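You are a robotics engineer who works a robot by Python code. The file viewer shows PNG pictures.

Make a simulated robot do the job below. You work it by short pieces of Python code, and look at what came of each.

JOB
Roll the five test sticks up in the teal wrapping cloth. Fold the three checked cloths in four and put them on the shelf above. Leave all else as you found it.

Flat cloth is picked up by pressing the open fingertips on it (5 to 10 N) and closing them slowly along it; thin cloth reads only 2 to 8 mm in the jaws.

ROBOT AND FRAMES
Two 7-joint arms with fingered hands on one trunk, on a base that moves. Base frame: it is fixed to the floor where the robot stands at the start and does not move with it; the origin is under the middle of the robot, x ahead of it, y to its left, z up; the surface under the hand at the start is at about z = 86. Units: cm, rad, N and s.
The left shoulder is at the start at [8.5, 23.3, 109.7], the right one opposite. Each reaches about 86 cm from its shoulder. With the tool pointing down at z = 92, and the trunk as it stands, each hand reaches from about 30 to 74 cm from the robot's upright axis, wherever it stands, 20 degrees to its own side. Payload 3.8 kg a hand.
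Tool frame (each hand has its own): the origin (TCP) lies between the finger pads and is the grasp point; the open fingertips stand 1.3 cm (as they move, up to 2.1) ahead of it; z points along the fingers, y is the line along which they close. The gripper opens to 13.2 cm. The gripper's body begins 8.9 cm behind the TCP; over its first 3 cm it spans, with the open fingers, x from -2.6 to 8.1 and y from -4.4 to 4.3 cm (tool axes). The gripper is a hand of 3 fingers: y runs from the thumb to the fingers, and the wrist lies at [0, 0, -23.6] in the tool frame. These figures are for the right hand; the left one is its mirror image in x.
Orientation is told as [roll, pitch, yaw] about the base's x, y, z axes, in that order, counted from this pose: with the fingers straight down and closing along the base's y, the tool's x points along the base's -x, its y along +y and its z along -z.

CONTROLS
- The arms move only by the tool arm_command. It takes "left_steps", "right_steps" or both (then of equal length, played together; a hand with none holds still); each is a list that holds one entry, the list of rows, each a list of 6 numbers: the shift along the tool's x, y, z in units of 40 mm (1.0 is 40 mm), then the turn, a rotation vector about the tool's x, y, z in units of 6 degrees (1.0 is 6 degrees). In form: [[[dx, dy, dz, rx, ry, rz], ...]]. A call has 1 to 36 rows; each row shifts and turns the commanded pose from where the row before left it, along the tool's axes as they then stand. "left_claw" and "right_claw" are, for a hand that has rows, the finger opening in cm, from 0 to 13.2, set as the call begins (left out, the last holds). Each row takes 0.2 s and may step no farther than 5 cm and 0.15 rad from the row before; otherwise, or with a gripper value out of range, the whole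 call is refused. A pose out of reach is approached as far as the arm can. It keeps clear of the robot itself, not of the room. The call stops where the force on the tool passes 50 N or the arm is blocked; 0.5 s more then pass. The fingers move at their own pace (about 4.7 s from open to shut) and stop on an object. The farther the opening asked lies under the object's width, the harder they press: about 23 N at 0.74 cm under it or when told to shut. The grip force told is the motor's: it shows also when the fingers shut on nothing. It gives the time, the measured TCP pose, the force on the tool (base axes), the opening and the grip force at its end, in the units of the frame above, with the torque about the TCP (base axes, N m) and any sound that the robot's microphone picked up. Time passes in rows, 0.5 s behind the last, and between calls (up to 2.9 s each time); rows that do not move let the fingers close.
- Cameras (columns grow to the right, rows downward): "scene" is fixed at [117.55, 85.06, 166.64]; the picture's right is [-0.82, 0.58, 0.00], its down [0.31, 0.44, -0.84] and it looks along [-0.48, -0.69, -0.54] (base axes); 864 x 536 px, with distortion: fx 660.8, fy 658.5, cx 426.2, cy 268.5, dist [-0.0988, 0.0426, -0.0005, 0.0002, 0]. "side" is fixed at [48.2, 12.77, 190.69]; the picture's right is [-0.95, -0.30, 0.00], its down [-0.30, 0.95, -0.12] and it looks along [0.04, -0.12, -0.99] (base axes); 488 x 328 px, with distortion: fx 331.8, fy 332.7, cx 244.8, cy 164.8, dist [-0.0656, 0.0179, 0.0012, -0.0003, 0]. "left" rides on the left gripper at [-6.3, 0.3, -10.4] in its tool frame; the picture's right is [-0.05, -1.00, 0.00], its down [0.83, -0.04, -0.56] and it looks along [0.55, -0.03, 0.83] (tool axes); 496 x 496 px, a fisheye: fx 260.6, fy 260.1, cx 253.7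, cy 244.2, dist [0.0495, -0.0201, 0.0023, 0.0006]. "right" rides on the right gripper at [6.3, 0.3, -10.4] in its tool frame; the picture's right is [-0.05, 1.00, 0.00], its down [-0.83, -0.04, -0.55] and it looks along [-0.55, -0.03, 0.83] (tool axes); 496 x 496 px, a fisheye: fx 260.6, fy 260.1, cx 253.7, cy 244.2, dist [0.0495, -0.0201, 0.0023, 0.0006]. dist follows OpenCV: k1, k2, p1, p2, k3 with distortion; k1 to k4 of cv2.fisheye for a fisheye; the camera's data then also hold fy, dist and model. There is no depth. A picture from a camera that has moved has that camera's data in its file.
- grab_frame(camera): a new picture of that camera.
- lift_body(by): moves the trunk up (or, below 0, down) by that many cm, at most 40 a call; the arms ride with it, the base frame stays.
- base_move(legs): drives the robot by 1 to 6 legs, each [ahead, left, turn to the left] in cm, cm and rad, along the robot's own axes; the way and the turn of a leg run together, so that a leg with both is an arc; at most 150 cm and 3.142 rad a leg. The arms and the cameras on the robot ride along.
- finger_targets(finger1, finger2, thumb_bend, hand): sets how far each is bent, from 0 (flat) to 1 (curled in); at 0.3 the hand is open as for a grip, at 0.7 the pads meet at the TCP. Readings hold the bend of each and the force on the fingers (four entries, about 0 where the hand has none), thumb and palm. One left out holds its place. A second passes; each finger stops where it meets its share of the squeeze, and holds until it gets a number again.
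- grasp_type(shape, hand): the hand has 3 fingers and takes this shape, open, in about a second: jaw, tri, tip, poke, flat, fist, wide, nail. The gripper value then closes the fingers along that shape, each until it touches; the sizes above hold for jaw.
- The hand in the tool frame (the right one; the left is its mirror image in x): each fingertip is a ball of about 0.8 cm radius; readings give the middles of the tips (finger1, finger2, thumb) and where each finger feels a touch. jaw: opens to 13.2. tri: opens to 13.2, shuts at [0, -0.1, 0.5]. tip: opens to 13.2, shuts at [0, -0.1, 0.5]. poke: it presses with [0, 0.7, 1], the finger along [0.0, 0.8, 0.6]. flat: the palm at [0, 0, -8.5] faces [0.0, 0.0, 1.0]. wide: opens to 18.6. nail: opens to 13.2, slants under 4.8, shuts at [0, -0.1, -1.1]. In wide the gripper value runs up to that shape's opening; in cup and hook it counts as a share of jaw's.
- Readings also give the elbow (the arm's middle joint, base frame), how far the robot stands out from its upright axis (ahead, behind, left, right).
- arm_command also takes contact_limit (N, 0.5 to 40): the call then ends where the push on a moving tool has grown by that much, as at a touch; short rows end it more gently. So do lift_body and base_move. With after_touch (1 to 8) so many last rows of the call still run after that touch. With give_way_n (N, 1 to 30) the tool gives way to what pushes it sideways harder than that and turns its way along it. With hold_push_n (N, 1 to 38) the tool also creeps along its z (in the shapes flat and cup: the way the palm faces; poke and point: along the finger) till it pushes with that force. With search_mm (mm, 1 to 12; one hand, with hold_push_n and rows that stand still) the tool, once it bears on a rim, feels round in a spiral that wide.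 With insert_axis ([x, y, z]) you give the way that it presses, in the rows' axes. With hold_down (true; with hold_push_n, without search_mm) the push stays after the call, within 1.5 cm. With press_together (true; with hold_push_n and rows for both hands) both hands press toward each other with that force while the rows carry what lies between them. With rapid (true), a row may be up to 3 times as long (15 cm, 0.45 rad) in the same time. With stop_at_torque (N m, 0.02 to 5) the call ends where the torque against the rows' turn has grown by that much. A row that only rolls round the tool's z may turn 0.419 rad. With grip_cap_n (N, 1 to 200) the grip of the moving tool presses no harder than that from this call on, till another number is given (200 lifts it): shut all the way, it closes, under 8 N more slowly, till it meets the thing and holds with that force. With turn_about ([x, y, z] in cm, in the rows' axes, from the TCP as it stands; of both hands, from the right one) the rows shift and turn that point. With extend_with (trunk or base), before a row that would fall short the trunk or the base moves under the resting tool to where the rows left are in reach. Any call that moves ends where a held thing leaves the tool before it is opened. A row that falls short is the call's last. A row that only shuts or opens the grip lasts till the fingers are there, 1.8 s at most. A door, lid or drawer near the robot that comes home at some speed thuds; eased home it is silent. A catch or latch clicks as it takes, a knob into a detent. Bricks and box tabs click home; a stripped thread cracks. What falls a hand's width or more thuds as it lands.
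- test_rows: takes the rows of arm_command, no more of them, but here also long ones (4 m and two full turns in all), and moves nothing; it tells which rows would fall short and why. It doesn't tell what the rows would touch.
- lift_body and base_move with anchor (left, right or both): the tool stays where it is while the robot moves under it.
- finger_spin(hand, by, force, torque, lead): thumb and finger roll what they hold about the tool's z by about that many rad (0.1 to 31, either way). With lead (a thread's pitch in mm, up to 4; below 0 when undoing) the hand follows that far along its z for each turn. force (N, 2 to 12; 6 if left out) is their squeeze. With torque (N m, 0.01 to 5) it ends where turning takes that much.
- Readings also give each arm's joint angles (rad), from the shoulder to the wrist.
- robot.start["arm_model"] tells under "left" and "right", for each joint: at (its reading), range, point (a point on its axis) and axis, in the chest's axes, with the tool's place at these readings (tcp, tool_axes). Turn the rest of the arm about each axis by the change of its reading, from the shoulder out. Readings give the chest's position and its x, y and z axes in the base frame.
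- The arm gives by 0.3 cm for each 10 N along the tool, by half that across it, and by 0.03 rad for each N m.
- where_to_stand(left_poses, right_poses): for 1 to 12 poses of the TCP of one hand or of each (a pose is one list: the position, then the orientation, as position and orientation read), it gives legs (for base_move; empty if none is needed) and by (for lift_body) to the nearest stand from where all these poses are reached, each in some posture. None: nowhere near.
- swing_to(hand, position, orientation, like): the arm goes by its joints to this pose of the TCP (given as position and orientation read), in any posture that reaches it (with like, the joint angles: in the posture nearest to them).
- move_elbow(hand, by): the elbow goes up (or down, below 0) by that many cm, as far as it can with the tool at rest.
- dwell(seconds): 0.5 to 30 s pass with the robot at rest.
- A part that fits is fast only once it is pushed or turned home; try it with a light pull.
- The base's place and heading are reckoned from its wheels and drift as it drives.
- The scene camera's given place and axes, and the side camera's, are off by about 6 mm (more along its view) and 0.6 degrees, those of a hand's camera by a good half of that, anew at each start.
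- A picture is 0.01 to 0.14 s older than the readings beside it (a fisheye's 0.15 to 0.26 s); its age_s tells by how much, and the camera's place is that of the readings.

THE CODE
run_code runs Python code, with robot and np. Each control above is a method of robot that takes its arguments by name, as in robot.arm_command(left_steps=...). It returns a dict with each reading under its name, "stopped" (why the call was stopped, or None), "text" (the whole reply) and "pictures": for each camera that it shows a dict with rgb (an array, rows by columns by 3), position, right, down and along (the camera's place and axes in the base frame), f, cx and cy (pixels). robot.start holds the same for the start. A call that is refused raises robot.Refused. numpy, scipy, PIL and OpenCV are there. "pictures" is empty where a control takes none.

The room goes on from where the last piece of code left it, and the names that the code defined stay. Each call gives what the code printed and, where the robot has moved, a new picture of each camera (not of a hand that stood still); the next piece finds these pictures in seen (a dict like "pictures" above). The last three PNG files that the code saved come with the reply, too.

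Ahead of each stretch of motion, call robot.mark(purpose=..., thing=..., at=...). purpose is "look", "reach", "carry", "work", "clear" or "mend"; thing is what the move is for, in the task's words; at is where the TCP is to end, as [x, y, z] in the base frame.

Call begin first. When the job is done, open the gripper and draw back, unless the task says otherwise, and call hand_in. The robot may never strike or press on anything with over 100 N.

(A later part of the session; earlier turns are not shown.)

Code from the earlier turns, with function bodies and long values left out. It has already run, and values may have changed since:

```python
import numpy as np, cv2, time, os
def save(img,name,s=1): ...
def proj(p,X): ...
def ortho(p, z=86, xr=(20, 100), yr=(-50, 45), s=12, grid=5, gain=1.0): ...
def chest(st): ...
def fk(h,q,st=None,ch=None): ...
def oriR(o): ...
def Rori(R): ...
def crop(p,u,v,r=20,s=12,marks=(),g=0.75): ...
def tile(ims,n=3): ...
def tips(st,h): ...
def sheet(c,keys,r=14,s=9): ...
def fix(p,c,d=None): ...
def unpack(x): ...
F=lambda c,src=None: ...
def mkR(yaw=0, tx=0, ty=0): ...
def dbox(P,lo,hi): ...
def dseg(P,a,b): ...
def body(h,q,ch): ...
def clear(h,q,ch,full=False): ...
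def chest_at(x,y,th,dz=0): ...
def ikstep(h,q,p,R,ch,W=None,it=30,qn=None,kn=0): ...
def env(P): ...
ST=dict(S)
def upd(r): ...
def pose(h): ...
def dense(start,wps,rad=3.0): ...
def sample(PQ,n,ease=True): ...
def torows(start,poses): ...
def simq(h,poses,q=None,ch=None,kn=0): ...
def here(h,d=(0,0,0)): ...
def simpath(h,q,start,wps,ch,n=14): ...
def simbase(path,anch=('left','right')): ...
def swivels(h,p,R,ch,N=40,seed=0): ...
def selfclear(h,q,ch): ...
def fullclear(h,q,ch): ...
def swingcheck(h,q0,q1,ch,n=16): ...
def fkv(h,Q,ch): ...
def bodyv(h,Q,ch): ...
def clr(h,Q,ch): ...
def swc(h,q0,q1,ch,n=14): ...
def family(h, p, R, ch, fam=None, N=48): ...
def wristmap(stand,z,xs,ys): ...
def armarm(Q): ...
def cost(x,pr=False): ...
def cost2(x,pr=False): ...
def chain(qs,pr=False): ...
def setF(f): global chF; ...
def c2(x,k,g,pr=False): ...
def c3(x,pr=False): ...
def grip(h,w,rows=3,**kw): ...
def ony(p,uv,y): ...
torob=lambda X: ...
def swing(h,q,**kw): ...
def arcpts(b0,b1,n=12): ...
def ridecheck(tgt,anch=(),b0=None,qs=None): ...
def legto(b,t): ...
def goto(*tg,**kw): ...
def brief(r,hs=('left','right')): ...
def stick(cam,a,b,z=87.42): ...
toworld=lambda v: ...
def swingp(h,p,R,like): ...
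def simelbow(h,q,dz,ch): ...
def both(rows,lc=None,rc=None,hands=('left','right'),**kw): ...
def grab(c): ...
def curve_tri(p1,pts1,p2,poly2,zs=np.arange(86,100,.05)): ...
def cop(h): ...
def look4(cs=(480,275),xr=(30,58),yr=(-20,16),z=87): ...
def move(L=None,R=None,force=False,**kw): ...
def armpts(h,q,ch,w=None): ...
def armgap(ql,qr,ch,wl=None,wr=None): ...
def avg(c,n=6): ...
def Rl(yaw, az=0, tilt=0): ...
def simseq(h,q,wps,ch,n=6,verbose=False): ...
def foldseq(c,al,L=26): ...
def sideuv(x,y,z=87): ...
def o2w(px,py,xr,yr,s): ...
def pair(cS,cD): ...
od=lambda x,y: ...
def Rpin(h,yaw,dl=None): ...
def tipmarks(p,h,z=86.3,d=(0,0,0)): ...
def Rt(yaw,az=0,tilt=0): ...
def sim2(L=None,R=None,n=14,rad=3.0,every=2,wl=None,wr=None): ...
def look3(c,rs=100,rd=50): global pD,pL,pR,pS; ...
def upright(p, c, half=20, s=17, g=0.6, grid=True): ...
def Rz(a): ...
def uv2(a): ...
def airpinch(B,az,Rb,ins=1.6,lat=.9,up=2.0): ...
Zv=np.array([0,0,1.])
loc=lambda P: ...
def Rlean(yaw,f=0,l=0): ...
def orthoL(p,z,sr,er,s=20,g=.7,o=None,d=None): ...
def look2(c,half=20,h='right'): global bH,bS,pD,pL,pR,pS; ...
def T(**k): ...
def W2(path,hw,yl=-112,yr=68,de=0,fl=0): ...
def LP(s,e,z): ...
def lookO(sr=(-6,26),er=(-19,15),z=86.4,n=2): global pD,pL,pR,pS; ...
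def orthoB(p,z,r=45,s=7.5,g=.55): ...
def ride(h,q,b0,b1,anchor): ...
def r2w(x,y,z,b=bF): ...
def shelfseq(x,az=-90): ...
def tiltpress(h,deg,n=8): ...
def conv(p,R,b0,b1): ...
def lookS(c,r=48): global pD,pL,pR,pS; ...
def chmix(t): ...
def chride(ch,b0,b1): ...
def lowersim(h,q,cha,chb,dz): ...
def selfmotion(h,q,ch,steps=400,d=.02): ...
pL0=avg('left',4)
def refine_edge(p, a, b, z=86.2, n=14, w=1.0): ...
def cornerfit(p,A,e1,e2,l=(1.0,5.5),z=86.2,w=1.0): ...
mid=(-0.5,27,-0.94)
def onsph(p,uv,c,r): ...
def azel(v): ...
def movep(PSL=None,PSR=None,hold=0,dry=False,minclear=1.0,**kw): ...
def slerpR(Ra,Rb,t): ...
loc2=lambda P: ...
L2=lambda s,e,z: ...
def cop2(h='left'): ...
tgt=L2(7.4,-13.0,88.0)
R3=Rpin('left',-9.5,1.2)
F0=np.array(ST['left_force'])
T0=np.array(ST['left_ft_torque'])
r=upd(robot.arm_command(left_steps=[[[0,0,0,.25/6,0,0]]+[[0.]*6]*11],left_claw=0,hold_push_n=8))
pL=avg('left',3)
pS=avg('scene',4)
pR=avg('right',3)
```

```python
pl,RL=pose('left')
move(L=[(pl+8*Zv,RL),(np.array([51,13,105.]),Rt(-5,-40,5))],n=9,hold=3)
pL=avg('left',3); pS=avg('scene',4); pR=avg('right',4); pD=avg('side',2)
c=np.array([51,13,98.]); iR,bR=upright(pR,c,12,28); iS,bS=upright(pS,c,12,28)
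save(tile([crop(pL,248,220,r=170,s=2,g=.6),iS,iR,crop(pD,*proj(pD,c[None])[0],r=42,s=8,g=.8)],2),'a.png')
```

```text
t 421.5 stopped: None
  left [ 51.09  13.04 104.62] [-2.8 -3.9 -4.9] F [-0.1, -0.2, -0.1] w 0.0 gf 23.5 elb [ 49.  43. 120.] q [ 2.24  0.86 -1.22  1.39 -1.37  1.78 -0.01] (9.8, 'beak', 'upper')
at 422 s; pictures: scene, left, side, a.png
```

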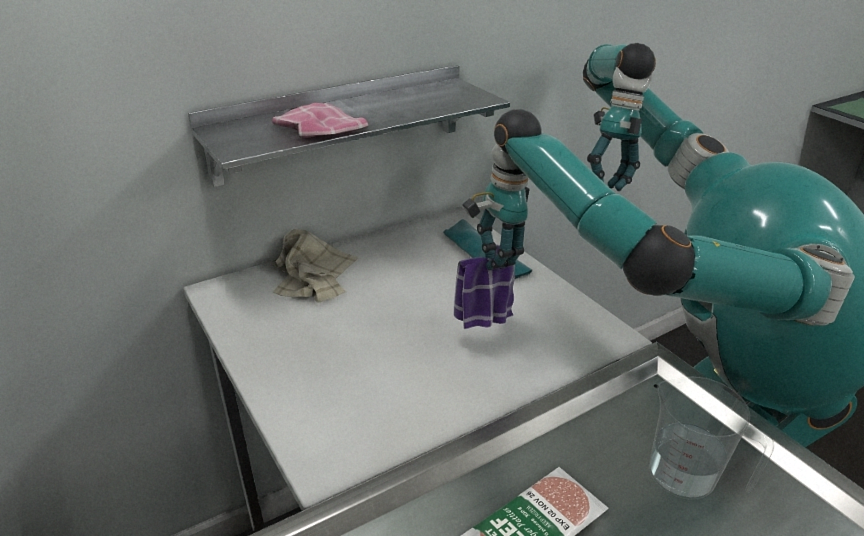

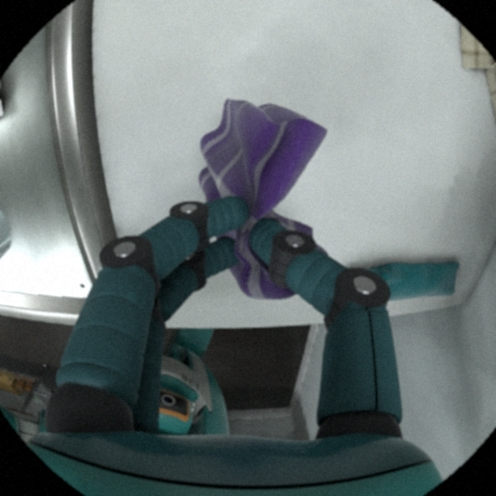

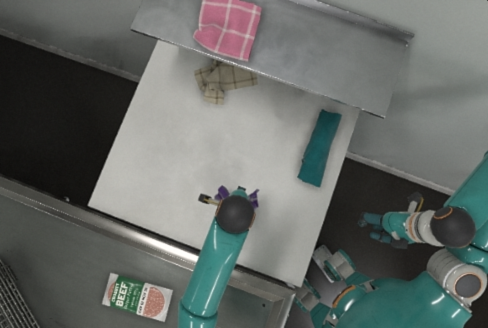

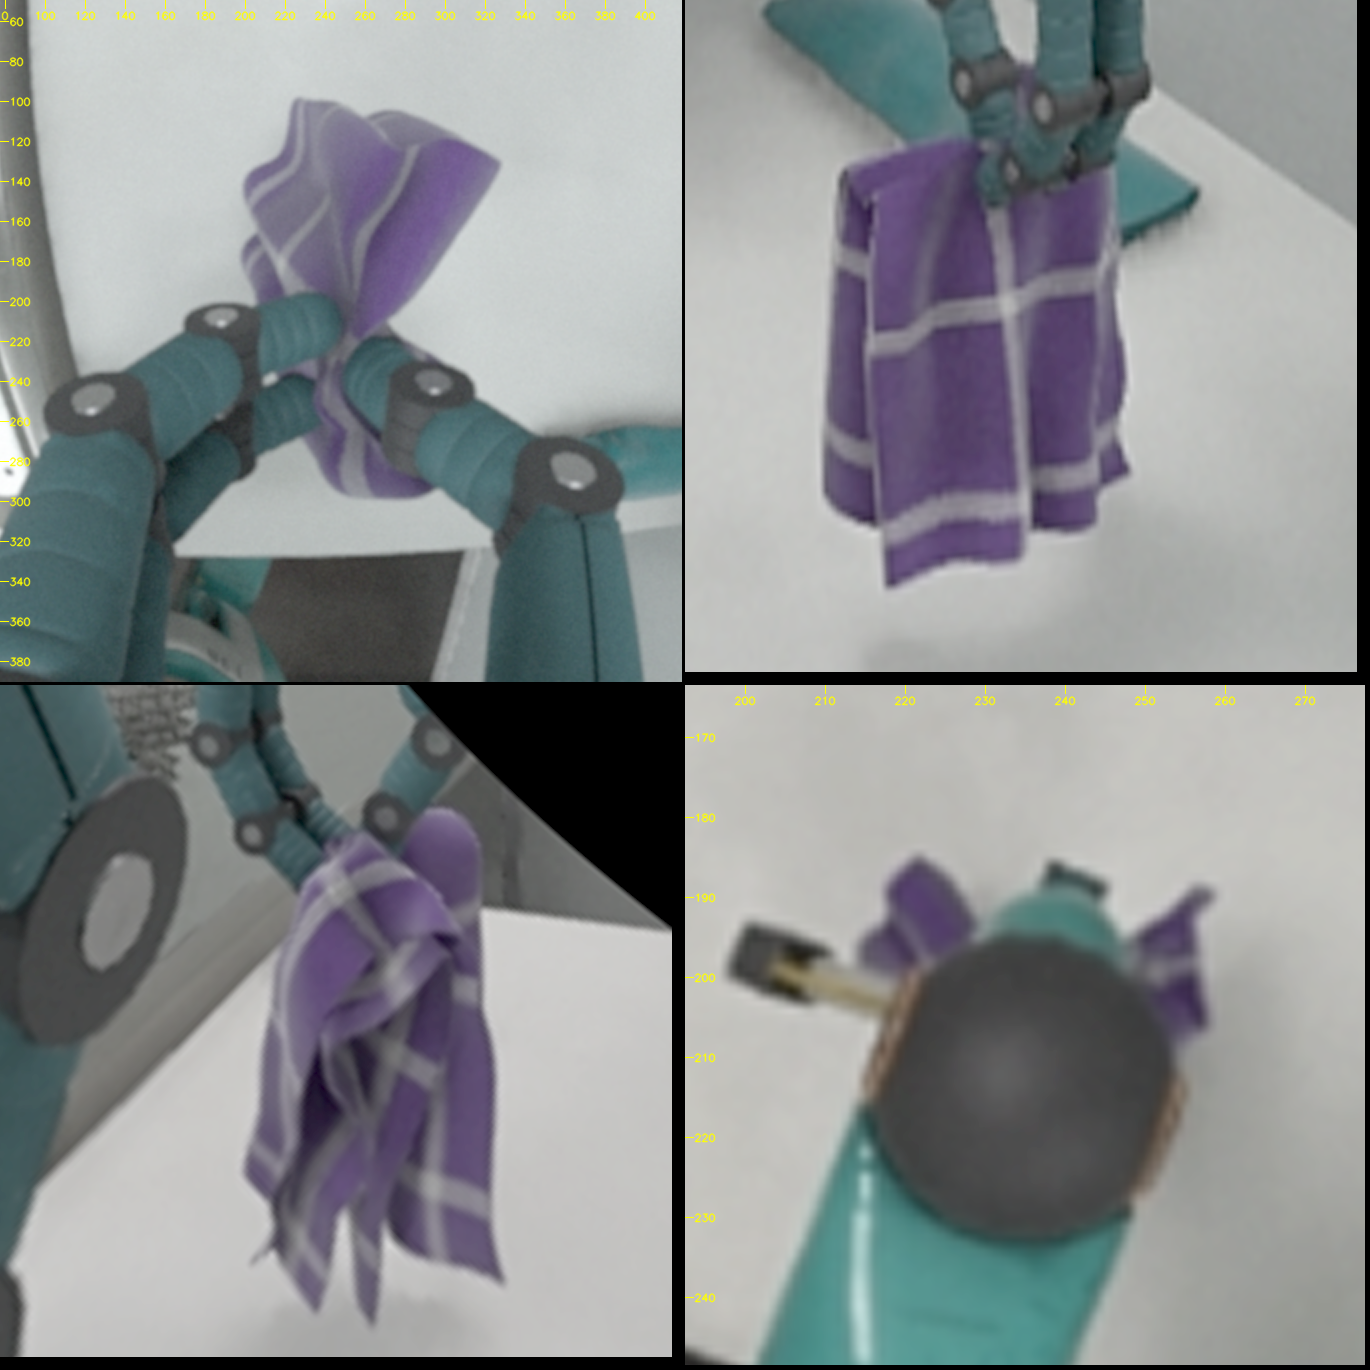

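```python
bF2=list(ST['robot x, y, heading'])
def yfr(x): return -15.6-0.054*(x-24.2)
def Rx1(az,tilt): return Rt(az+90,az,tilt)
def x1seq(xf,xs,off=-9.3):
    Y=lambda x:yfr(x)+off
    return [((xs-8,yfr(xs)+6,133),Rx1(-35,45)),((xs-2,yfr(xs)-2,137),Rx1(-28,52)),((xs,Y(xs),136.5),Rx1(-20,55)),((xs-3,Y(xs),133.5),Rx1(-14,55)),((xf+7,Y(xf+7),130.5),Rx1(-8,52)),((xf+2.5,Y(xf+2),126.5),Rx1(-4,48)),((xf,Y(xf),123),Rx1(-3,45)),((xf-7,Y(xf)+3,127),Rx1(-15,42))]
for SPx in [(-0.3,20.3,-1.14),(-0.3,18.5,-1.2)]:
    chS=chest_at(*SPx); rp=((42,-7,120),Rt(40,-55,32)); pF,RF=conv(*rp,SPx,bF2); print(SPx,pF.round(1),clear('right',ST['right_joint angles'],chS))
    o=simseq('left',ST['left_joint angles'],[(pF,RF)],chest(ST),verbose=True); q=o[-1][3]
    for xf,xs in((43.5,59),(27,45)):
        o=simseq('left',q,x1seq(xf,xs),chS,verbose=True)
        print([armgap(x[3],np.array(ST['right_joint angles']),chS,0,2.4)[0] for x in o])
```

```text
(-0.3, 20.3, -1.14) [ 50.   36.5 120. ] (4.2, 'wall', 'upper')
   l [ 50.   36.5 120. ] ((9.7, 'beak', 'upper'), 0.0, np.float64(0.07)) [ 2.53  1.58 -1.06  2.06 -1.3   1.94  1.34] [ 45.  66. 124.]
   l [ 51.  -11.5 133. ] ((14.5, 'shelf', 'hand'), 0.0, np.float64(0.03)) [ 2.92  1.38 -1.52  1.56 -1.66  1.97  1.11] [ 49.  19. 131.]
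   l [ 57.  -19.5 137. ] ((16.7, 'wall', 'hand'), 0.0, np.float64(0.06)) [ 2.86  1.15 -1.6   1.13 -1.89  1.81  0.96] [ 45.  12. 133.]
   l [ 59.  -26.8 136.5] ((8.3, 'wall', 'hand'), 0.0, np.float64(0.14)) [ 2.76  0.84 -1.66  0.64 -1.98  1.67  0.91] [ 39.   4. 132.]
   l [ 56.  -26.8 133.5] ((7.2, 'wall', 'hand'), 0.0, np.float64(0.22)) [ 2.74  0.84 -1.68  0.81 -1.99  1.78  1.13] [ 39.   4. 132.]
   l [ 50.5 -26.3 130.5] ((6.3, 'wall', 'hand'), 0.0, np.float64(0.06)) [ 2.73  0.79 -1.67  0.89 -1.94  1.94  1.33] [ 38.   2. 132.]
   l [ 46.  -26.1 126.5] ((5.7, 'wall', 'hand'), 0.0, np.float64(0.03)) [ 2.76  0.75 -1.78  0.99 -1.74  1.98  1.55] [ 36.   2. 132.]
   l [ 43.5 -25.9 123. ] ((5.5, 'wall', 'hand'), 0.0, np.float64(0.03)) [ 2.75  0.76 -1.8   1.09 -1.63  1.98  1.69] [ 37.   2. 132.]
   l [ 36.5 -22.9 127. ] ((6.9, 'wall', 'hand'), 0.0, np.float64(0.02)) [ 2.89  0.79 -1.74  1.24 -1.49  1.99  1.66] [ 36.   5. 135.]
[33.8, 33.8, 33.9, 33.9, 33.9, 31.4, 29.6, 24.7]
   l [ 37.  -10.7 133. ] ((14.5, 'shelf', 'hand'), 6.1, np.float64(0.02)) [ 2.95  1.18 -1.47  1.7  -1.46  1.99  1.49] [ 44.  15. 134.]
   l [ 43.  -18.7 137. ] ((16.4, 'wall', 'hand'), 5.1, np.float64(0.02)) [ 2.95  1.01 -1.57  1.32 -1.75  1.99  1.27] [ 41.  11. 136.]
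   l [ 45.  -26.  136.5] ((8.3, 'wall', 'hand'), 0.0, np.float64(0.04)) [ 2.86  0.77 -1.67  0.95 -1.88  1.9   1.21] [ 36.   5. 135.]
   l [ 42.  -26.  133.5] ((7.2, 'wall', 'hand'), 0.0, np.float64(0.06)) [ 2.88  0.71 -1.78  1.   -1.78  1.95  1.4 ] [ 34.   4. 135.]
   l [ 34.  -25.4 130.5] ((5.9, 'wall', 'hand'), 0.9, np.float64(0.02)) [ 2.95  0.53 -1.94  0.95 -1.51  1.99  1.6 ] [ 28.   3. 135.]
   l [ 29.5 -25.2 126.5] ((5.0, 'wall', 'hand'), 1.6, np.float64(0.02)) [ 2.95  0.44 -2.    0.95 -1.32  1.99  1.77] [ 25.   1. 135.]
   l [ 27.  -25.1 123. ] ((5.2, 'wall', 'hand'), 0.9, np.float64(0.02)) [ 2.95  0.43 -1.98  1.02 -1.24  1.99  1.9 ] [ 25.   1. 135.]
   l [ 20.  -22.1 127. ] ((6.1, 'wall', 'hand'), 5.7, np.float64(0.02)) [ 2.95  0.45 -1.74  1.09 -1.26  1.99  1.86] [ 25.   2. 135.]
[30.0, 32.3, 31.7, 27.9, 21.0, 17.4, 15.1, 11.4]
(-0.3, 18.5, -1.2) [ 48.9  41.  120. ] (4.3, 'wall', 'upper')
   l [ 48.9  41.  120. ] ((9.7, 'beak', 'upper'), 0.0, np.float64(0.05)) [ 2.69  1.7  -1.2   2.13 -1.24  1.95  1.35] [ 43.  70. 124.]
   l [ 51.  -11.5 133. ] ((14.5, 'shelf', 'hand'), 3.1, np.float64(0.02)) [ 2.95  1.49 -1.52  1.65 -1.67  1.99  1.12] [ 50.  17. 130.]
   l [ 57.  -19.5 137. ] ((16.7, 'wall', 'hand'), 1.4, np.float64(0.02)) [ 2.9   1.28 -1.61  1.26 -1.91  1.88  0.98] [ 47.  11. 132.]
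   l [ 59.  -26.8 136.5] ((8.3, 'wall', 'hand'), 0.0, np.float64(0.1)) [ 2.8   1.03 -1.67  0.9  -2.01  1.76  0.99] [ 42.   4. 132.]
   l [ 56.  -26.8 133.5] ((7.2, 'wall', 'hand'), 0.0, np.float64(0.14)) [ 2.77  1.01 -1.68  1.03 -2.01  1.87  1.19] [ 42.   3. 132.]
   l [ 50.5 -26.3 130.5] ((6.3, 'wall', 'hand'), 0.0, np.float64(0.06)) [ 2.84  0.94 -1.85  1.1  -1.8   1.94  1.43] [ 40.   3. 133.]
   l [ 46.  -26.1 126.5] ((5.7, 'wall', 'hand'), 0.0, np.float64(0.04)) [ 2.86  0.89 -1.92  1.18 -1.63  1.97  1.64] [ 38.   2. 134.]
   l [ 43.5 -25.9 123. ] ((5.5, 'wall', 'hand'), 0.0, np.float64(0.03)) [ 2.83  0.89 -1.89  1.28 -1.56  1.98  1.78] [ 39.   2. 133.]
   l [ 36.5 -22.9 127. ] ((6.9, 'wall', 'hand'), 1.1, np.float64(0.02)) [ 2.95  0.91 -1.81  1.39 -1.43  1.99  1.73] [ 38.   4. 136.]
[33.8, 33.8, 33.9, 33.9, 33.9, 33.5, 31.2, 26.4]
   l [ 37.  -10.7 133. ] ((14.5, 'shelf', 'hand'), 10.0, np.float64(0.02)) [ 2.95  1.27 -1.46  1.79 -1.42  1.99  1.54] [ 46.  12. 133.]
   l [ 43.  -18.7 137. ] ((14.5, 'wall', 'hand'), 9.0, np.float64(0.02)) [ 2.95  1.12 -1.59  1.45 -1.74  1.99  1.31] [ 43.   9. 135.]
   l [ 45.  -26.  136.5] ((8.3, 'wall', 'hand'), 2.5, np.float64(0.02)) [ 2.91  0.91 -1.71  1.13 -1.85  1.96  1.28] [ 38.   4. 135.]
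   l [ 42.  -26.  133.5] ((7.2, 'wall', 'hand'), 0.0, np.float64(0.02)) [ 2.95  0.84 -1.84  1.18 -1.73  1.99  1.48] [ 36.   3. 136.]
   l [ 34.  -25.4 130.5] ((4.4, 'wall', 'hand'), 4.7, np.float64(0.02)) [ 2.95  0.66 -1.94  1.15 -1.49  1.99  1.7 ] [ 31.   1. 136.]
   l [ 29.5 -25.2 126.5] ((3.9, 'wall', 'hand'), 4.8, np.float64(0.02)) [ 2.95  0.58 -1.98  1.16 -1.31  1.99  1.88] [ 28.  -0. 136.]
   l [ 27.  -25.1 123. ] ((4.2, 'wall', 'hand'), 3.7, np.float64(0.02)) [ 2.95  0.56 -1.96  1.21 -1.23  1.99  2.01] [ 28.  -1. 136.]
   l [ 20.  -22.1 127. ] ((5.4, 'wall', 'hand'), 7.7, np.float64(0.02)) [ 2.95  0.56 -1.74  1.25 -1.22  1.99  1.97] [ 28.  -0. 136.]
[31.9, 33.8, 33.7, 29.5, 23.0, 19.4, 16.8, 12.5]
at 422 s; pictures: none, as the robot has not moved
```

```python
def x1seq(xf,xs,off=-9.3,da=0,dt=0):
    Y=lambda x:yfr(x)+off
    return [((xs-7,yfr(xs)+5,133.5),Rx1(-42,52+dt)),((xs-2,yfr(xs)-2,137),Rx1(-35,60+dt)),((xs,Y(xs),136.5),Rx1(-27+da,62+dt)),((xs-3,Y(xs),133.5),Rx1(-22+da,62+dt)),((xf+7,Y(xf+7),130.5),Rx1(-17+da,60+dt)),((xf+2.5,Y(xf+2),126.5),Rx1(-13+da,57+dt)),((xf,Y(xf),123.2),Rx1(-10+da,55+dt)),((xf-6,Y(xf)+3,127),Rx1(-25+da,55+dt))]
for SPx in [(-0.3,22,-1.06),(-0.3,20.3,-1.14)]:
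    chS=chest_at(*SPx); rp=((43,-7,119),Rt(35,-60,36)); pF,RF=conv(*rp,SPx,bF2); print(SPx,pF.round(1),clear('right',ST['right_joint angles'],chS))
    o=simseq('left',ST['left_joint angles'],[(pF,RF)],chest(ST),verbose=True); q=o[-1][3]
    for xf,xs in((43.5,59),(27,45)):
        o=simseq('left',q,x1seq(xf,xs),chS,verbose=True)
        print([armgap(x[3],np.array(ST['right_joint angles']),chS,0,2.4)[0] for x in o])
```

```text
(-0.3, 22, -1.06) [ 51.4  31.4 119. ] (3.5, 'wall', 'upper')
   l [ 51.4  31.4 119. ] ((9.7, 'beak', 'upper'), 0.0, np.float64(0.23)) [ 2.45  1.53 -1.05  2.06 -1.4   1.78  1.21] [ 46.  64. 124.]
   l [ 52.  -12.5 133.5] ((14.2, 'shelf', 'hand'), 0.0, np.float64(0.11)) [ 2.62  1.3  -1.15  1.56 -1.85  1.9   0.98] [ 50.  19. 128.]
   l [ 57.  -19.5 137. ] ((16.6, 'frz', 'upper'), 0.0, np.float64(0.16)) [ 2.63  1.11 -1.25  1.24 -2.1   1.74  0.91] [ 47.  14. 130.]
   l [ 59.  -26.8 136.5] ((9.8, 'wall', 'hand'), 0.0, np.float64(0.3)) [ 2.62  0.82 -1.34  0.77 -2.24  1.6   0.88] [ 41.   7. 130.]
   l [ 56.  -26.8 133.5] ((8.8, 'wall', 'hand'), 0.0, np.float64(0.28)) [ 2.59  0.81 -1.36  0.92 -2.26  1.72  1.07] [ 41.   6. 129.]
   l [ 50.5 -26.3 130.5] ((8.0, 'wall', 'hand'), 0.0, np.float64(0.11)) [ 2.58  0.75 -1.36  1.02 -2.25  1.9   1.25] [ 40.   5. 129.]
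   l [ 46.  -26.1 126.5] ((7.2, 'wall', 'hand'), 0.0, np.float64(0.04)) [ 2.63  0.7  -1.51  1.09 -2.05  1.95  1.46] [ 38.   4. 129.]
   l [ 43.5 -25.9 123.2] ((5.9, 'shelf', 'hand'), 0.0, np.float64(0.03)) [ 2.63  0.67 -1.57  1.13 -1.95  1.98  1.61] [ 37.   3. 129.]
   l [ 37.5 -22.9 127. ] ((7.1, 'shelf', 'hand'), 0.0, np.float64(0.03)) [ 2.73  0.77 -1.47  1.41 -1.86  1.97  1.58] [ 38.   7. 132.]
[33.9, 33.9, 33.9, 33.9, 30.8, 26.5, 24.0, 19.2]
   l [ 38.  -11.7 133.5] ((14.3, 'shelf', 'hand'), 0.0, np.float64(0.02)) [ 2.88  1.12 -1.32  1.7  -1.63  1.97  1.35] [ 44.  18. 134.]
   l [ 43.  -18.7 137. ] ((16.9, 'frz', 'upper'), 0.0, np.float64(0.06)) [ 2.85  0.99 -1.44  1.42 -1.89  1.87  1.23] [ 42.  14. 134.]
   l [ 45.  -26.  136.5] ((9.8, 'wall', 'hand'), 0.0, np.float64(0.13)) [ 2.79  0.74 -1.53  1.03 -2.01  1.79  1.19] [ 37.   8. 133.]
   l [ 42.  -26.  133.5] ((8.8, 'wall', 'hand'), 0.0, np.float64(0.12)) [ 2.78  0.68 -1.55  1.09 -2.01  1.88  1.34] [ 35.   6. 133.]
   l [ 34.  -25.4 130.5] ((8.0, 'wall', 'hand'), 0.0, np.float64(0.02)) [ 2.84  0.52 -1.63  1.05 -1.85  1.98  1.54] [ 30.   5. 134.]
   l [ 29.5 -25.2 126.5] ((7.2, 'wall', 'hand'), 0.0, np.float64(0.03)) [ 2.89  0.4  -1.77  1.03 -1.63  1.98  1.7 ] [ 26.   4. 134.]
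   l [ 27.  -25.1 123.2] ((6.7, 'wall', 'hand'), 0.0, np.float64(0.03)) [ 2.89  0.33 -1.82  1.02 -1.52  1.98  1.81] [ 24.   3. 133.]
   l [ 21.  -22.1 127. ] ((8.4, 'wall', 'hand'), 0.9, np.float64(0.02)) [ 2.95  0.42 -1.6   1.22 -1.56  1.99  1.77] [ 25.   6. 135.]
[28.3, 28.5, 28.1, 23.7, 16.0, 11.8, 9.5, 5.0]
(-0.3, 20.3, -1.14) [ 50.8  37.  119. ] (4.2, 'wall', 'upper')
   l [ 50.8  37.  119. ] ((9.7, 'beak', 'upper'), 0.0, np.float64(0.17)) [ 2.46  1.67 -1.02  2.14 -1.34  1.83  1.23] [ 44.  69. 123.]
   l [ 52.  -12.5 133.5] ((14.2, 'shelf', 'hand'), 0.0, np.float64(0.03)) [ 2.65  1.43 -1.13  1.66 -1.83  1.97  0.99] [ 51.  17. 127.]
   l [ 57.  -19.5 137. ] ((17.8, 'frz', 'upper'), 0.0, np.float64(0.08)) [ 2.64  1.26 -1.23  1.38 -2.11  1.82  0.92] [ 49.  13. 129.]
   l [ 59.  -26.8 136.5] ((9.8, 'wall', 'hand'), 0.0, np.float64(0.21)) [ 2.61  1.02 -1.32  1.02 -2.26  1.71  0.94] [ 44.   6. 129.]
   l [ 56.  -26.8 133.5] ((8.8, 'wall', 'hand'), 0.0, np.float64(0.18)) [ 2.58  1.   -1.34  1.14 -2.28  1.83  1.11] [ 44.   5. 129.]
   l [ 50.5 -26.3 130.5] ((8.0, 'wall', 'hand'), 0.0, np.float64(0.09)) [ 2.68  0.94 -1.56  1.23 -2.08  1.91  1.36] [ 42.   5. 131.]
   l [ 46.  -26.1 126.5] ((7.2, 'wall', 'hand'), 0.0, np.float64(0.04)) [ 2.72  0.88 -1.66  1.3  -1.92  1.96  1.57] [ 40.   4. 131.]
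   l [ 43.5 -25.9 123.2] ((5.9, 'shelf', 'hand'), 0.0, np.float64(0.04)) [ 2.74  0.83 -1.76  1.34 -1.79  1.96  1.72] [ 39.   3. 132.]
   l [ 37.5 -22.9 127. ] ((7.1, 'shelf', 'hand'), 0.0, np.float64(0.05)) [ 2.85  0.91 -1.65  1.56 -1.72  1.95  1.66] [ 39.   7. 134.]
[33.9, 33.9, 33.9, 33.9, 33.3, 28.7, 26.0, 21.6]
   l [ 38.  -11.7 133.5] ((14.3, 'shelf', 'hand'), 1.8, np.float64(0.02)) [ 2.95  1.24 -1.39  1.79 -1.57  1.99  1.39] [ 46.  16. 134.]
   l [ 43.  -18.7 137. ] ((18.0, 'frz', 'upper'), 0.5, np.float64(0.02)) [ 2.92  1.12 -1.5   1.54 -1.85  1.93  1.27] [ 43.  13. 134.]
   l [ 45.  -26.  136.5] ((9.8, 'wall', 'hand'), 0.0, np.float64(0.07)) [ 2.84  0.91 -1.6   1.23 -1.98  1.85  1.26] [ 39.   7. 134.]
   l [ 42.  -26.  133.5] ((8.8, 'wall', 'hand'), 0.0, np.float64(0.06)) [ 2.82  0.84 -1.61  1.28 -1.96  1.95  1.42] [ 38.   5. 134.]
   l [ 34.  -25.4 130.5] ((8.0, 'wall', 'hand'), 0.0, np.float64(0.02)) [ 2.93  0.66 -1.78  1.25 -1.71  1.99  1.65] [ 32.   4. 136.]
   l [ 29.5 -25.2 126.5] ((7.1, 'wall', 'hand'), 0.3, np.float64(0.02)) [ 2.95  0.54 -1.85  1.23 -1.53  1.99  1.81] [ 28.   3. 136.]
   l [ 27.  -25.1 123.2] ((6.7, 'wall', 'hand'), 0.1, np.float64(0.02)) [ 2.94  0.47 -1.89  1.23 -1.43  1.99  1.93] [ 26.   2. 135.]
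   l [ 21.  -22.1 127. ] ((7.9, 'wall', 'hand'), 3.8, np.float64(0.02)) [ 2.95  0.54 -1.64  1.39 -1.49  1.99  1.87] [ 28.   3. 136.]
[30.8, 31.0, 30.3, 25.9, 17.9, 13.5, 11.1, 7.0]
at 422 s; pictures: none, as the robot has not moved
```

```python
pS=avg('scene',10); pD=avg('side',6)
save(tile([ortho(pS,86.3,(52,82),(-40,-10),26,gain=1.7),ortho(pL0,86.3,(52,82),(-40,-10),26,gain=1.5),crop(pS,315,265,r=48,s=8,g=.55),crop(pL0,245,312,r=55,s=7,g=.6)],2),'a.png')
```

```text
at 423 s; pictures: a.png
```

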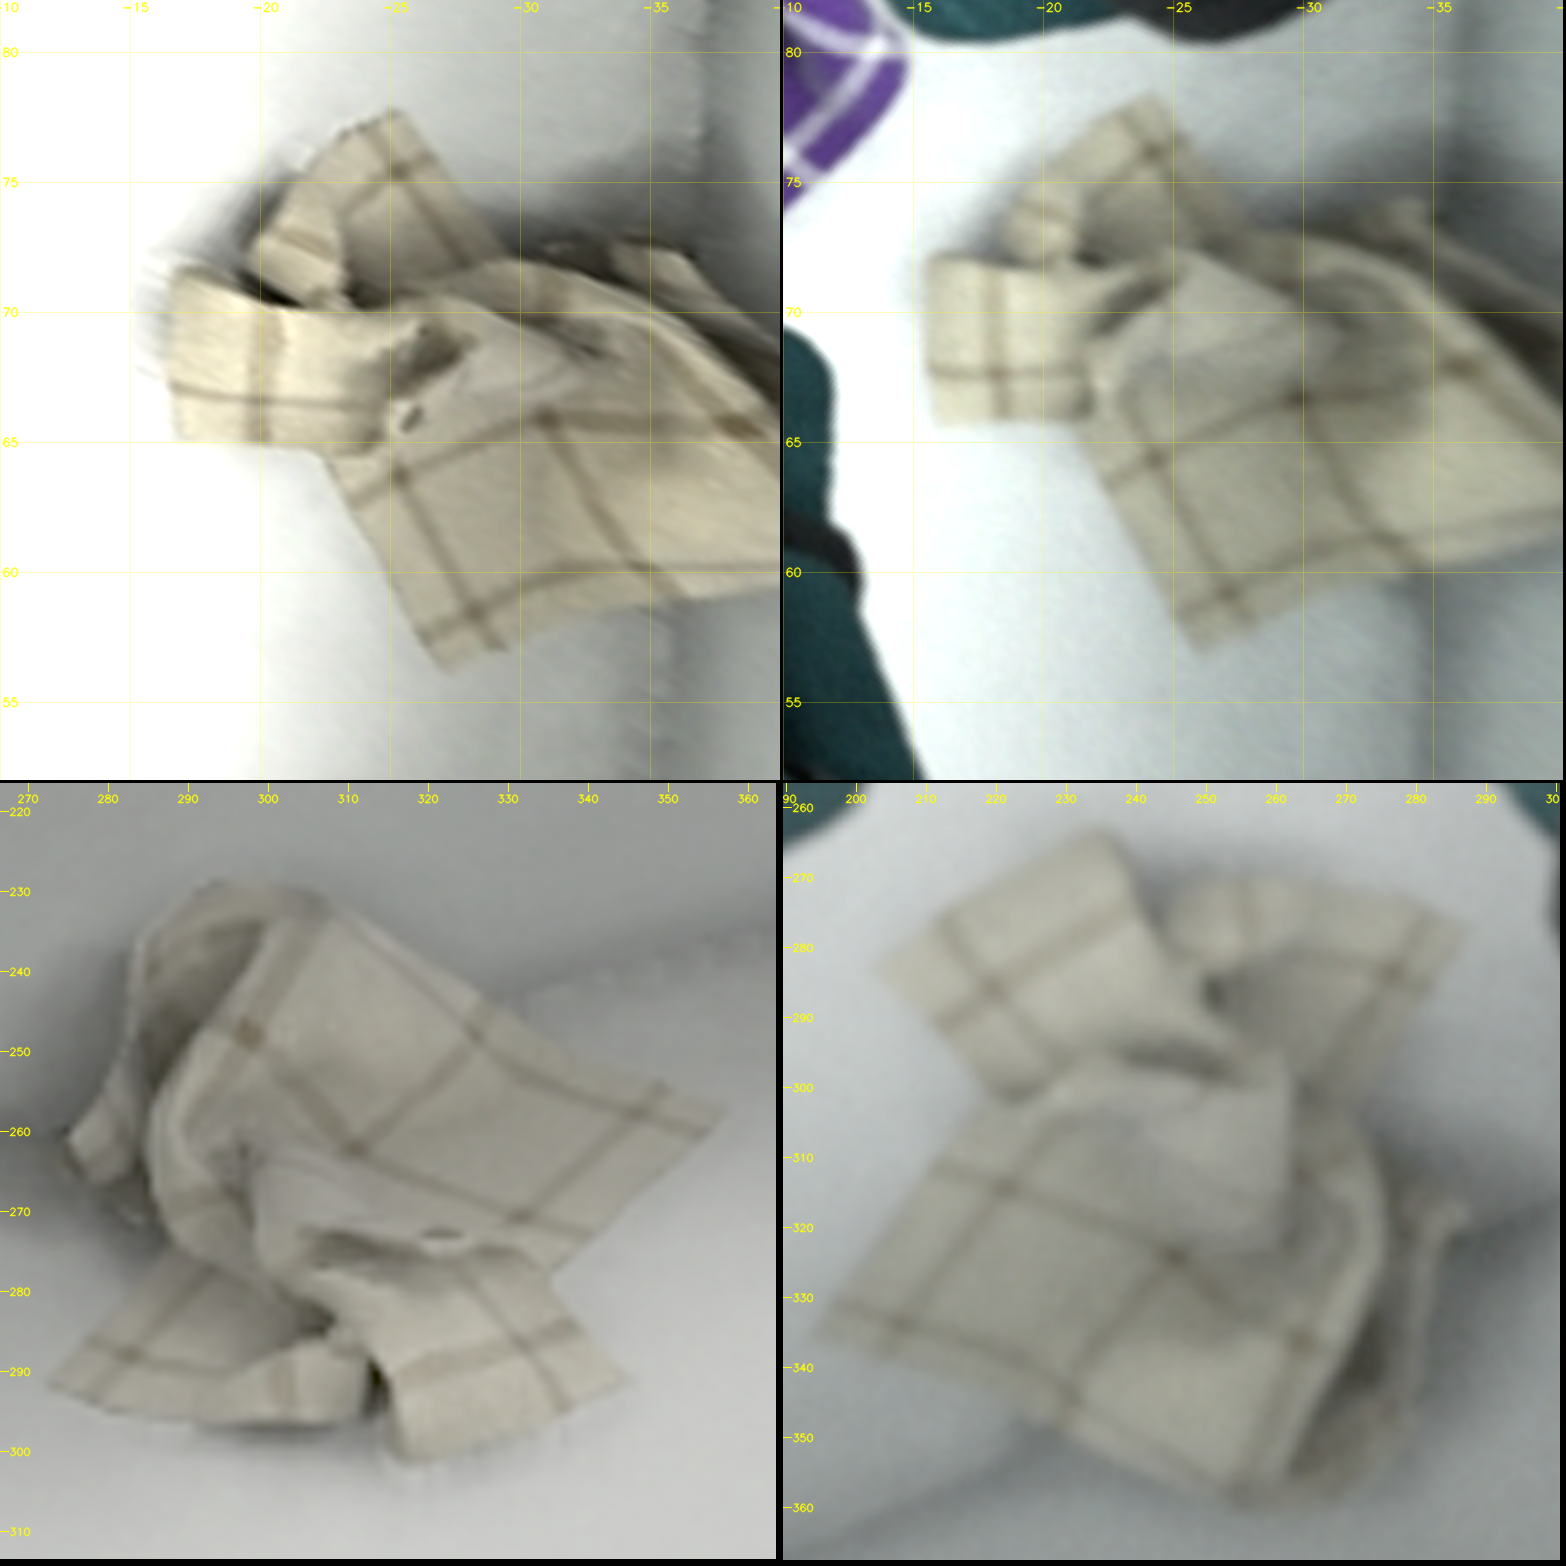

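```python
SP=(-0.3,20.5,-1.13); chS=chest_at(*SP)
def Rx1(az,tilt): return Rt(az+94,az,tilt)
rp=((43,-7,119),Rt(35,-62,38)); pF,RF=conv(*rp,SP,bF2); print(pF.round(1))
o=simseq('left',ST['left_joint angles'],[(pF,RF)],chest(ST),verbose=True); q=o[-1][3]
print(ride('left',q,bF2,SP,False),ride('right',np.array(ST['right_joint angles']),bF2,SP,False))
Wup=[((50,-8,131),Rx1(-48,50)),((56,-13,136.5),Rx1(-40,58)),((61,-25,136.5),Rx1(-30,60))]
Wlay=[((58,-25.2,133.2),Rx1(-27,60)),((53,-25.2,131.3),Rx1(-25,59)),((49,-25.1,129),Rx1(-23,58)),((45.8,-25,126),Rx1(-21,56)),((43.8,-25,123.3),Rx1(-20,55))]
for dz in (0,2):
    q1=simelbow('left',q,dz,chS) if dz else q
    o=simseq('left',q1,Wup+Wlay+[((38,-21,127),Rx1(-35,55))],chS,verbose=True)
```

```text
[ 50.9  36.3 119. ]
   l [ 50.9  36.3 119. ] ((9.6, 'beak', 'upper'), 0.0, np.float64(0.22)) [ 2.44  1.68 -1.    2.16 -1.36  1.79  1.23] [ 44.  69. 123.]
(array([ 2.441,  1.683, -1.002,  2.159, -1.359,  1.787,  1.231]), np.float64(5.3), np.float64(1.68), 0) (array([ 2.225,  1.511, -0.819,  2.361, -0.878,  1.593,  1.129]), np.float64(4.1), np.float64(1.51), 0)
   l [ 50  -8 131] ((15.2, 'shelf', 'hand'), 0.0, np.float64(0.05)) [ 2.67  1.56 -1.12  1.84 -1.66  1.95  1.08] [ 52.  22. 126.]
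   l [ 56.  -13.  136.5] ((17.7, 'frz', 'upper'), 0.0, np.float64(0.08)) [ 2.68  1.43 -1.2   1.57 -1.95  1.87  0.97] [ 51.  18. 128.]
   l [ 61.  -25.  136.5] ((12.1, 'wall', 'hand'), 0.0, np.float64(0.18)) [ 2.62  1.08 -1.33  1.02 -2.18  1.67  0.94] [ 46.   8. 129.]
   l [ 58.  -25.2 133.2] ((11.2, 'wall', 'hand'), 0.0, np.float64(0.24)) [ 2.58  1.09 -1.34  1.2  -2.19  1.76  1.11] [ 46.   8. 128.]
   l [ 53.  -25.2 131.3] ((10.6, 'wall', 'hand'), 0.0, np.float64(0.12)) [ 2.58  1.05 -1.33  1.31 -2.17  1.88  1.26] [ 45.   7. 129.]
   l [ 49.  -25.1 129. ] ((10.1, 'wall', 'hand'), 0.0, np.float64(0.03)) [ 2.56  1.   -1.33  1.39 -2.14  1.98  1.4 ] [ 45.   6. 128.]
   l [ 45.8 -25.  126. ] ((8.5, 'shelf', 'hand'), 0.0, np.float64(0.03)) [ 2.63  0.97 -1.48  1.45 -1.99  1.97  1.58] [ 43.   6. 130.]
   l [ 43.8 -25.  123.3] ((6.0, 'shelf', 'hand'), 0.0, np.float64(0.03)) [ 2.64  0.95 -1.53  1.51 -1.92  1.97  1.7 ] [ 43.   5. 130.]
   l [ 38 -21 127] ((7.2, 'shelf', 'hand'), 0.0, np.float64(0.03)) [ 2.73  1.04 -1.41  1.73 -1.8   1.97  1.63] [ 44.   9. 132.]
   l [ 50  -8 131] ((15.2, 'shelf', 'hand'), 0.0, np.float64(0.03)) [ 2.94  1.59 -1.46  1.84 -1.6   1.85  1.09] [ 51.  25. 128.]
   l [ 56.  -13.  136.5] ((17.9, 'frz', 'upper'), 0.0, np.float64(0.04)) [ 2.91  1.45 -1.52  1.57 -1.84  1.76  1.01] [ 50.  21. 130.]
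   l [ 61.  -25.  136.5] ((12.1, 'wall', 'hand'), 0.0, np.float64(0.1)) [ 2.76  1.09 -1.61  1.02 -2.    1.58  0.99] [ 45.  10. 131.]
   l [ 58.  -25.2 133.2] ((11.2, 'wall', 'hand'), 0.0, np.float64(0.22)) [ 2.74  1.1  -1.63  1.2  -2.02  1.65  1.18] [ 45.  10. 131.]
   l [ 53.  -25.2 131.3] ((10.6, 'wall', 'hand'), 0.0, np.float64(0.23)) [ 2.74  1.06 -1.62  1.31 -1.99  1.76  1.33] [ 44.   9. 131.]
   l [ 49.  -25.1 129. ] ((10.1, 'wall', 'hand'), 0.0, np.float64(0.16)) [ 2.73  1.01 -1.61  1.39 -1.96  1.85  1.47] [ 43.   8. 131.]
   l [ 45.8 -25.  126. ] ((8.5, 'shelf', 'hand'), 0.0, np.float64(0.1)) [ 2.71  0.97 -1.6   1.45 -1.91  1.91  1.61] [ 43.   7. 131.]
   l [ 43.8 -25.  123.3] ((6.0, 'shelf', 'hand'), 0.0, np.float64(0.07)) [ 2.68  0.95 -1.6   1.51 -1.88  1.94  1.71] [ 42.   6. 131.]
   l [ 38 -21 127] ((7.2, 'shelf', 'hand'), 0.0, np.float64(0.07)) [ 2.78  1.05 -1.48  1.73 -1.77  1.93  1.64] [ 43.  10. 132.]
at 423 s; pictures: none, as the robot has not moved
```

```python
robot.mark(purpose='carry',thing='purple checked cloth',at=[43.8,-25,123.3])
move(L=[((51,20,114),Rt(25,-35,20)),(pF,RF)],n=13)
goto(mid,SP)
o=simseq('left',ST['left_joint angles'],Wup,chest(ST),verbose=True)
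```

```text
t 425.5 stopped: None
  left [ 50.95  36.26 119.01] [-37.8   4.1  64.6] F [-0.6, -0.9, -0.6] w 0.0 gf 22.7 elb [ 44.  69. 123.] q [ 2.44  1.68 -1.    2.16 -1.36  1.78  1.23] (12.5, 'beak', 'upper')
base [ 0.48  20.24  -1.122] chest [1.84, 16.77, 108.18]
t 428.1 stopped: None
  left [ 43.4   -6.75 118.99] [-37.6   4.3  33.8] F [-0.7, -0.3, -0.1] w 0.0 gf 23.0 elb [ 54.  25. 123.] q [ 2.44  1.68 -1.    2.16 -1.36  1.78  1.23] (13.8, 'shelf', 'hand')
  right [  0.12 -13.7  108.87] [-13.5  -9.6  50.2] F [0.0, -0.4, -0.1] w 2.47 gf 0.1 elb [-33. -23. 121.] q [ 2.22  1.51 -0.82  2.36 -0.88  1.59  1.13] (3.6, 'wall', 'upper')
   l [ 50  -8 131] ((15.1, 'shelf', 'hand'), 0.0, np.float64(0.05)) [ 2.68  1.55 -1.12  1.85 -1.65  1.95  1.1 ] [ 53.  22. 126.]
   l [ 56.  -13.  136.5] ((17.7, 'frz', 'upper'), 0.0, np.float64(0.07)) [ 2.69  1.42 -1.2   1.58 -1.94  1.87  0.98] [ 51.  18. 128.]
   l [ 61.  -25.  136.5] ((12.1, 'wall', 'hand'), 0.0, np.float64(0.17)) [ 2.63  1.07 -1.33  1.04 -2.18  1.68  0.95] [ 46.   8. 129.]
at 428 s; pictures: scene, right, left, side
```

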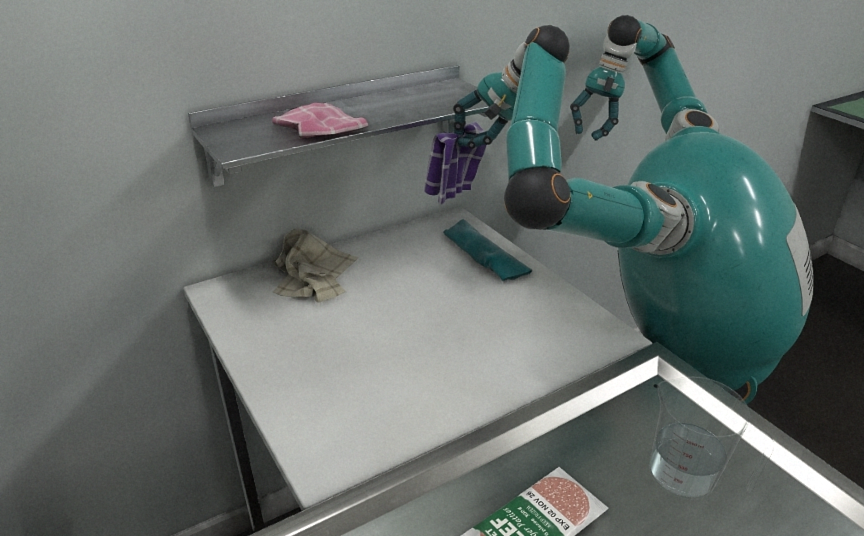

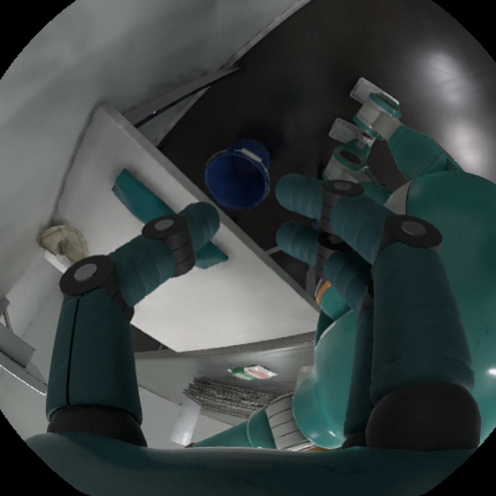

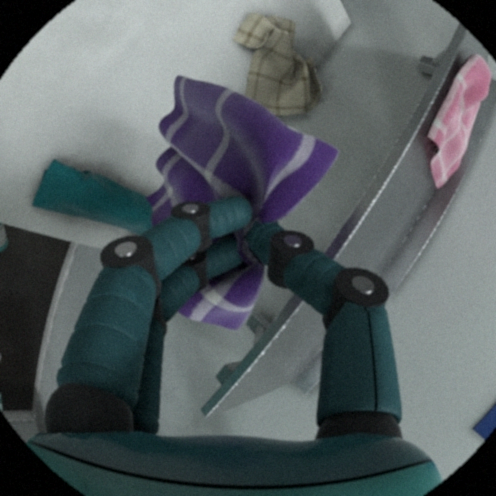

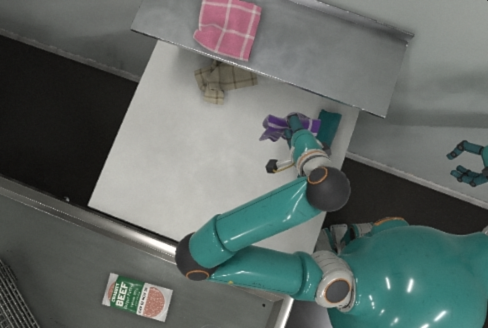

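```python
Wup=[((51,-6.5,131),Rx1(-50,52)),((56,-11,137),Rx1(-42,59)),((61,-25,137),Rx1(-30,60))]
o=simseq('left',ST['left_joint angles'],Wup,chest(ST),verbose=True)
move(L=Wup,n=15,hold=2)
pL=avg('left',2)
```

```text
l [ 51.   -6.5 131. ] ((15.2, 'shelf', 'hand'), 0.0, np.float64(0.06)) [ 2.57  1.62 -0.98  1.89 -1.66  1.94  1.04] [ 53.  24. 125.]
   l [ 56 -11 137] ((17.6, 'frz', 'upper'), 0.0, np.float64(0.06)) [ 2.62  1.46 -1.05  1.62 -1.96  1.92  0.93] [ 52.  19. 127.]
   l [ 61 -25 137] ((12.1, 'wall', 'hand'), 0.0, np.float64(0.12)) [ 2.59  1.05 -1.22  1.01 -2.25  1.71  0.91] [ 46.   7. 129.]
t 434.4 stopped: None
  left [ 60.97 -24.93 136.97] [-60.    3.3  61.7] F [-0.9, 0.1, -0.4] w 0.0 gf 22.6 elb [ 46.   7. 129.] q [ 2.58  1.05 -1.2   1.01 -2.26  1.72  0.9 ] (12.2, 'wall', 'hand')
at 434 s; pictures: scene, left, side
```

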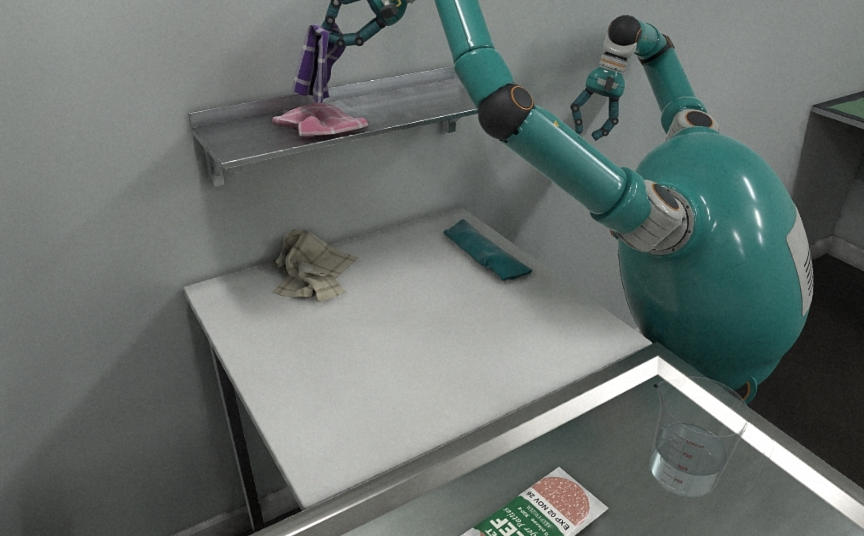

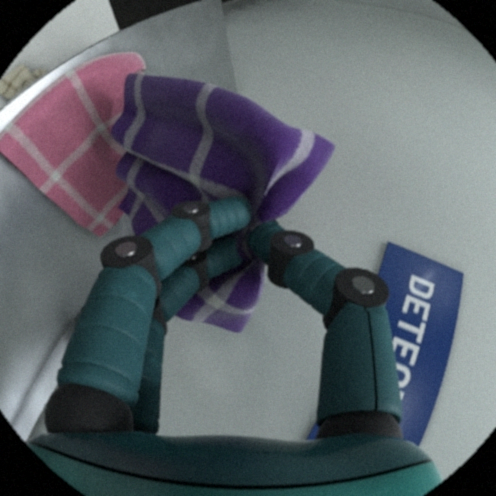

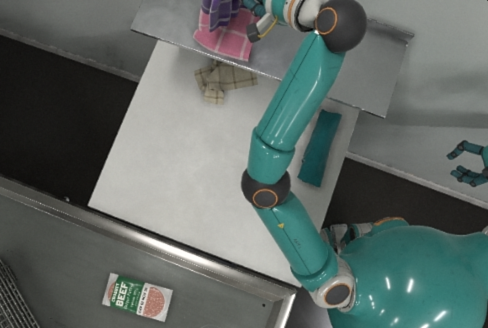

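```python
pL=avg('left',4); pS=avg('scene',5); pD=avg('side',3); pR=avg('right',2)
c=np.array([62,-26,128.])
save(tile([crop(pL,230,200,r=170,s=2,g=.6),crop(pS,*proj(pS,c[None])[0],r=68,s=5,g=.6),crop(pD,proj(pD,c[None])[0][0],45,r=48,s=7,g=.8),ortho(pL,120.3,(45,79),(-42,-8),20)],2),'a.png')
```

```text
at 435 s; pictures: a.png
```

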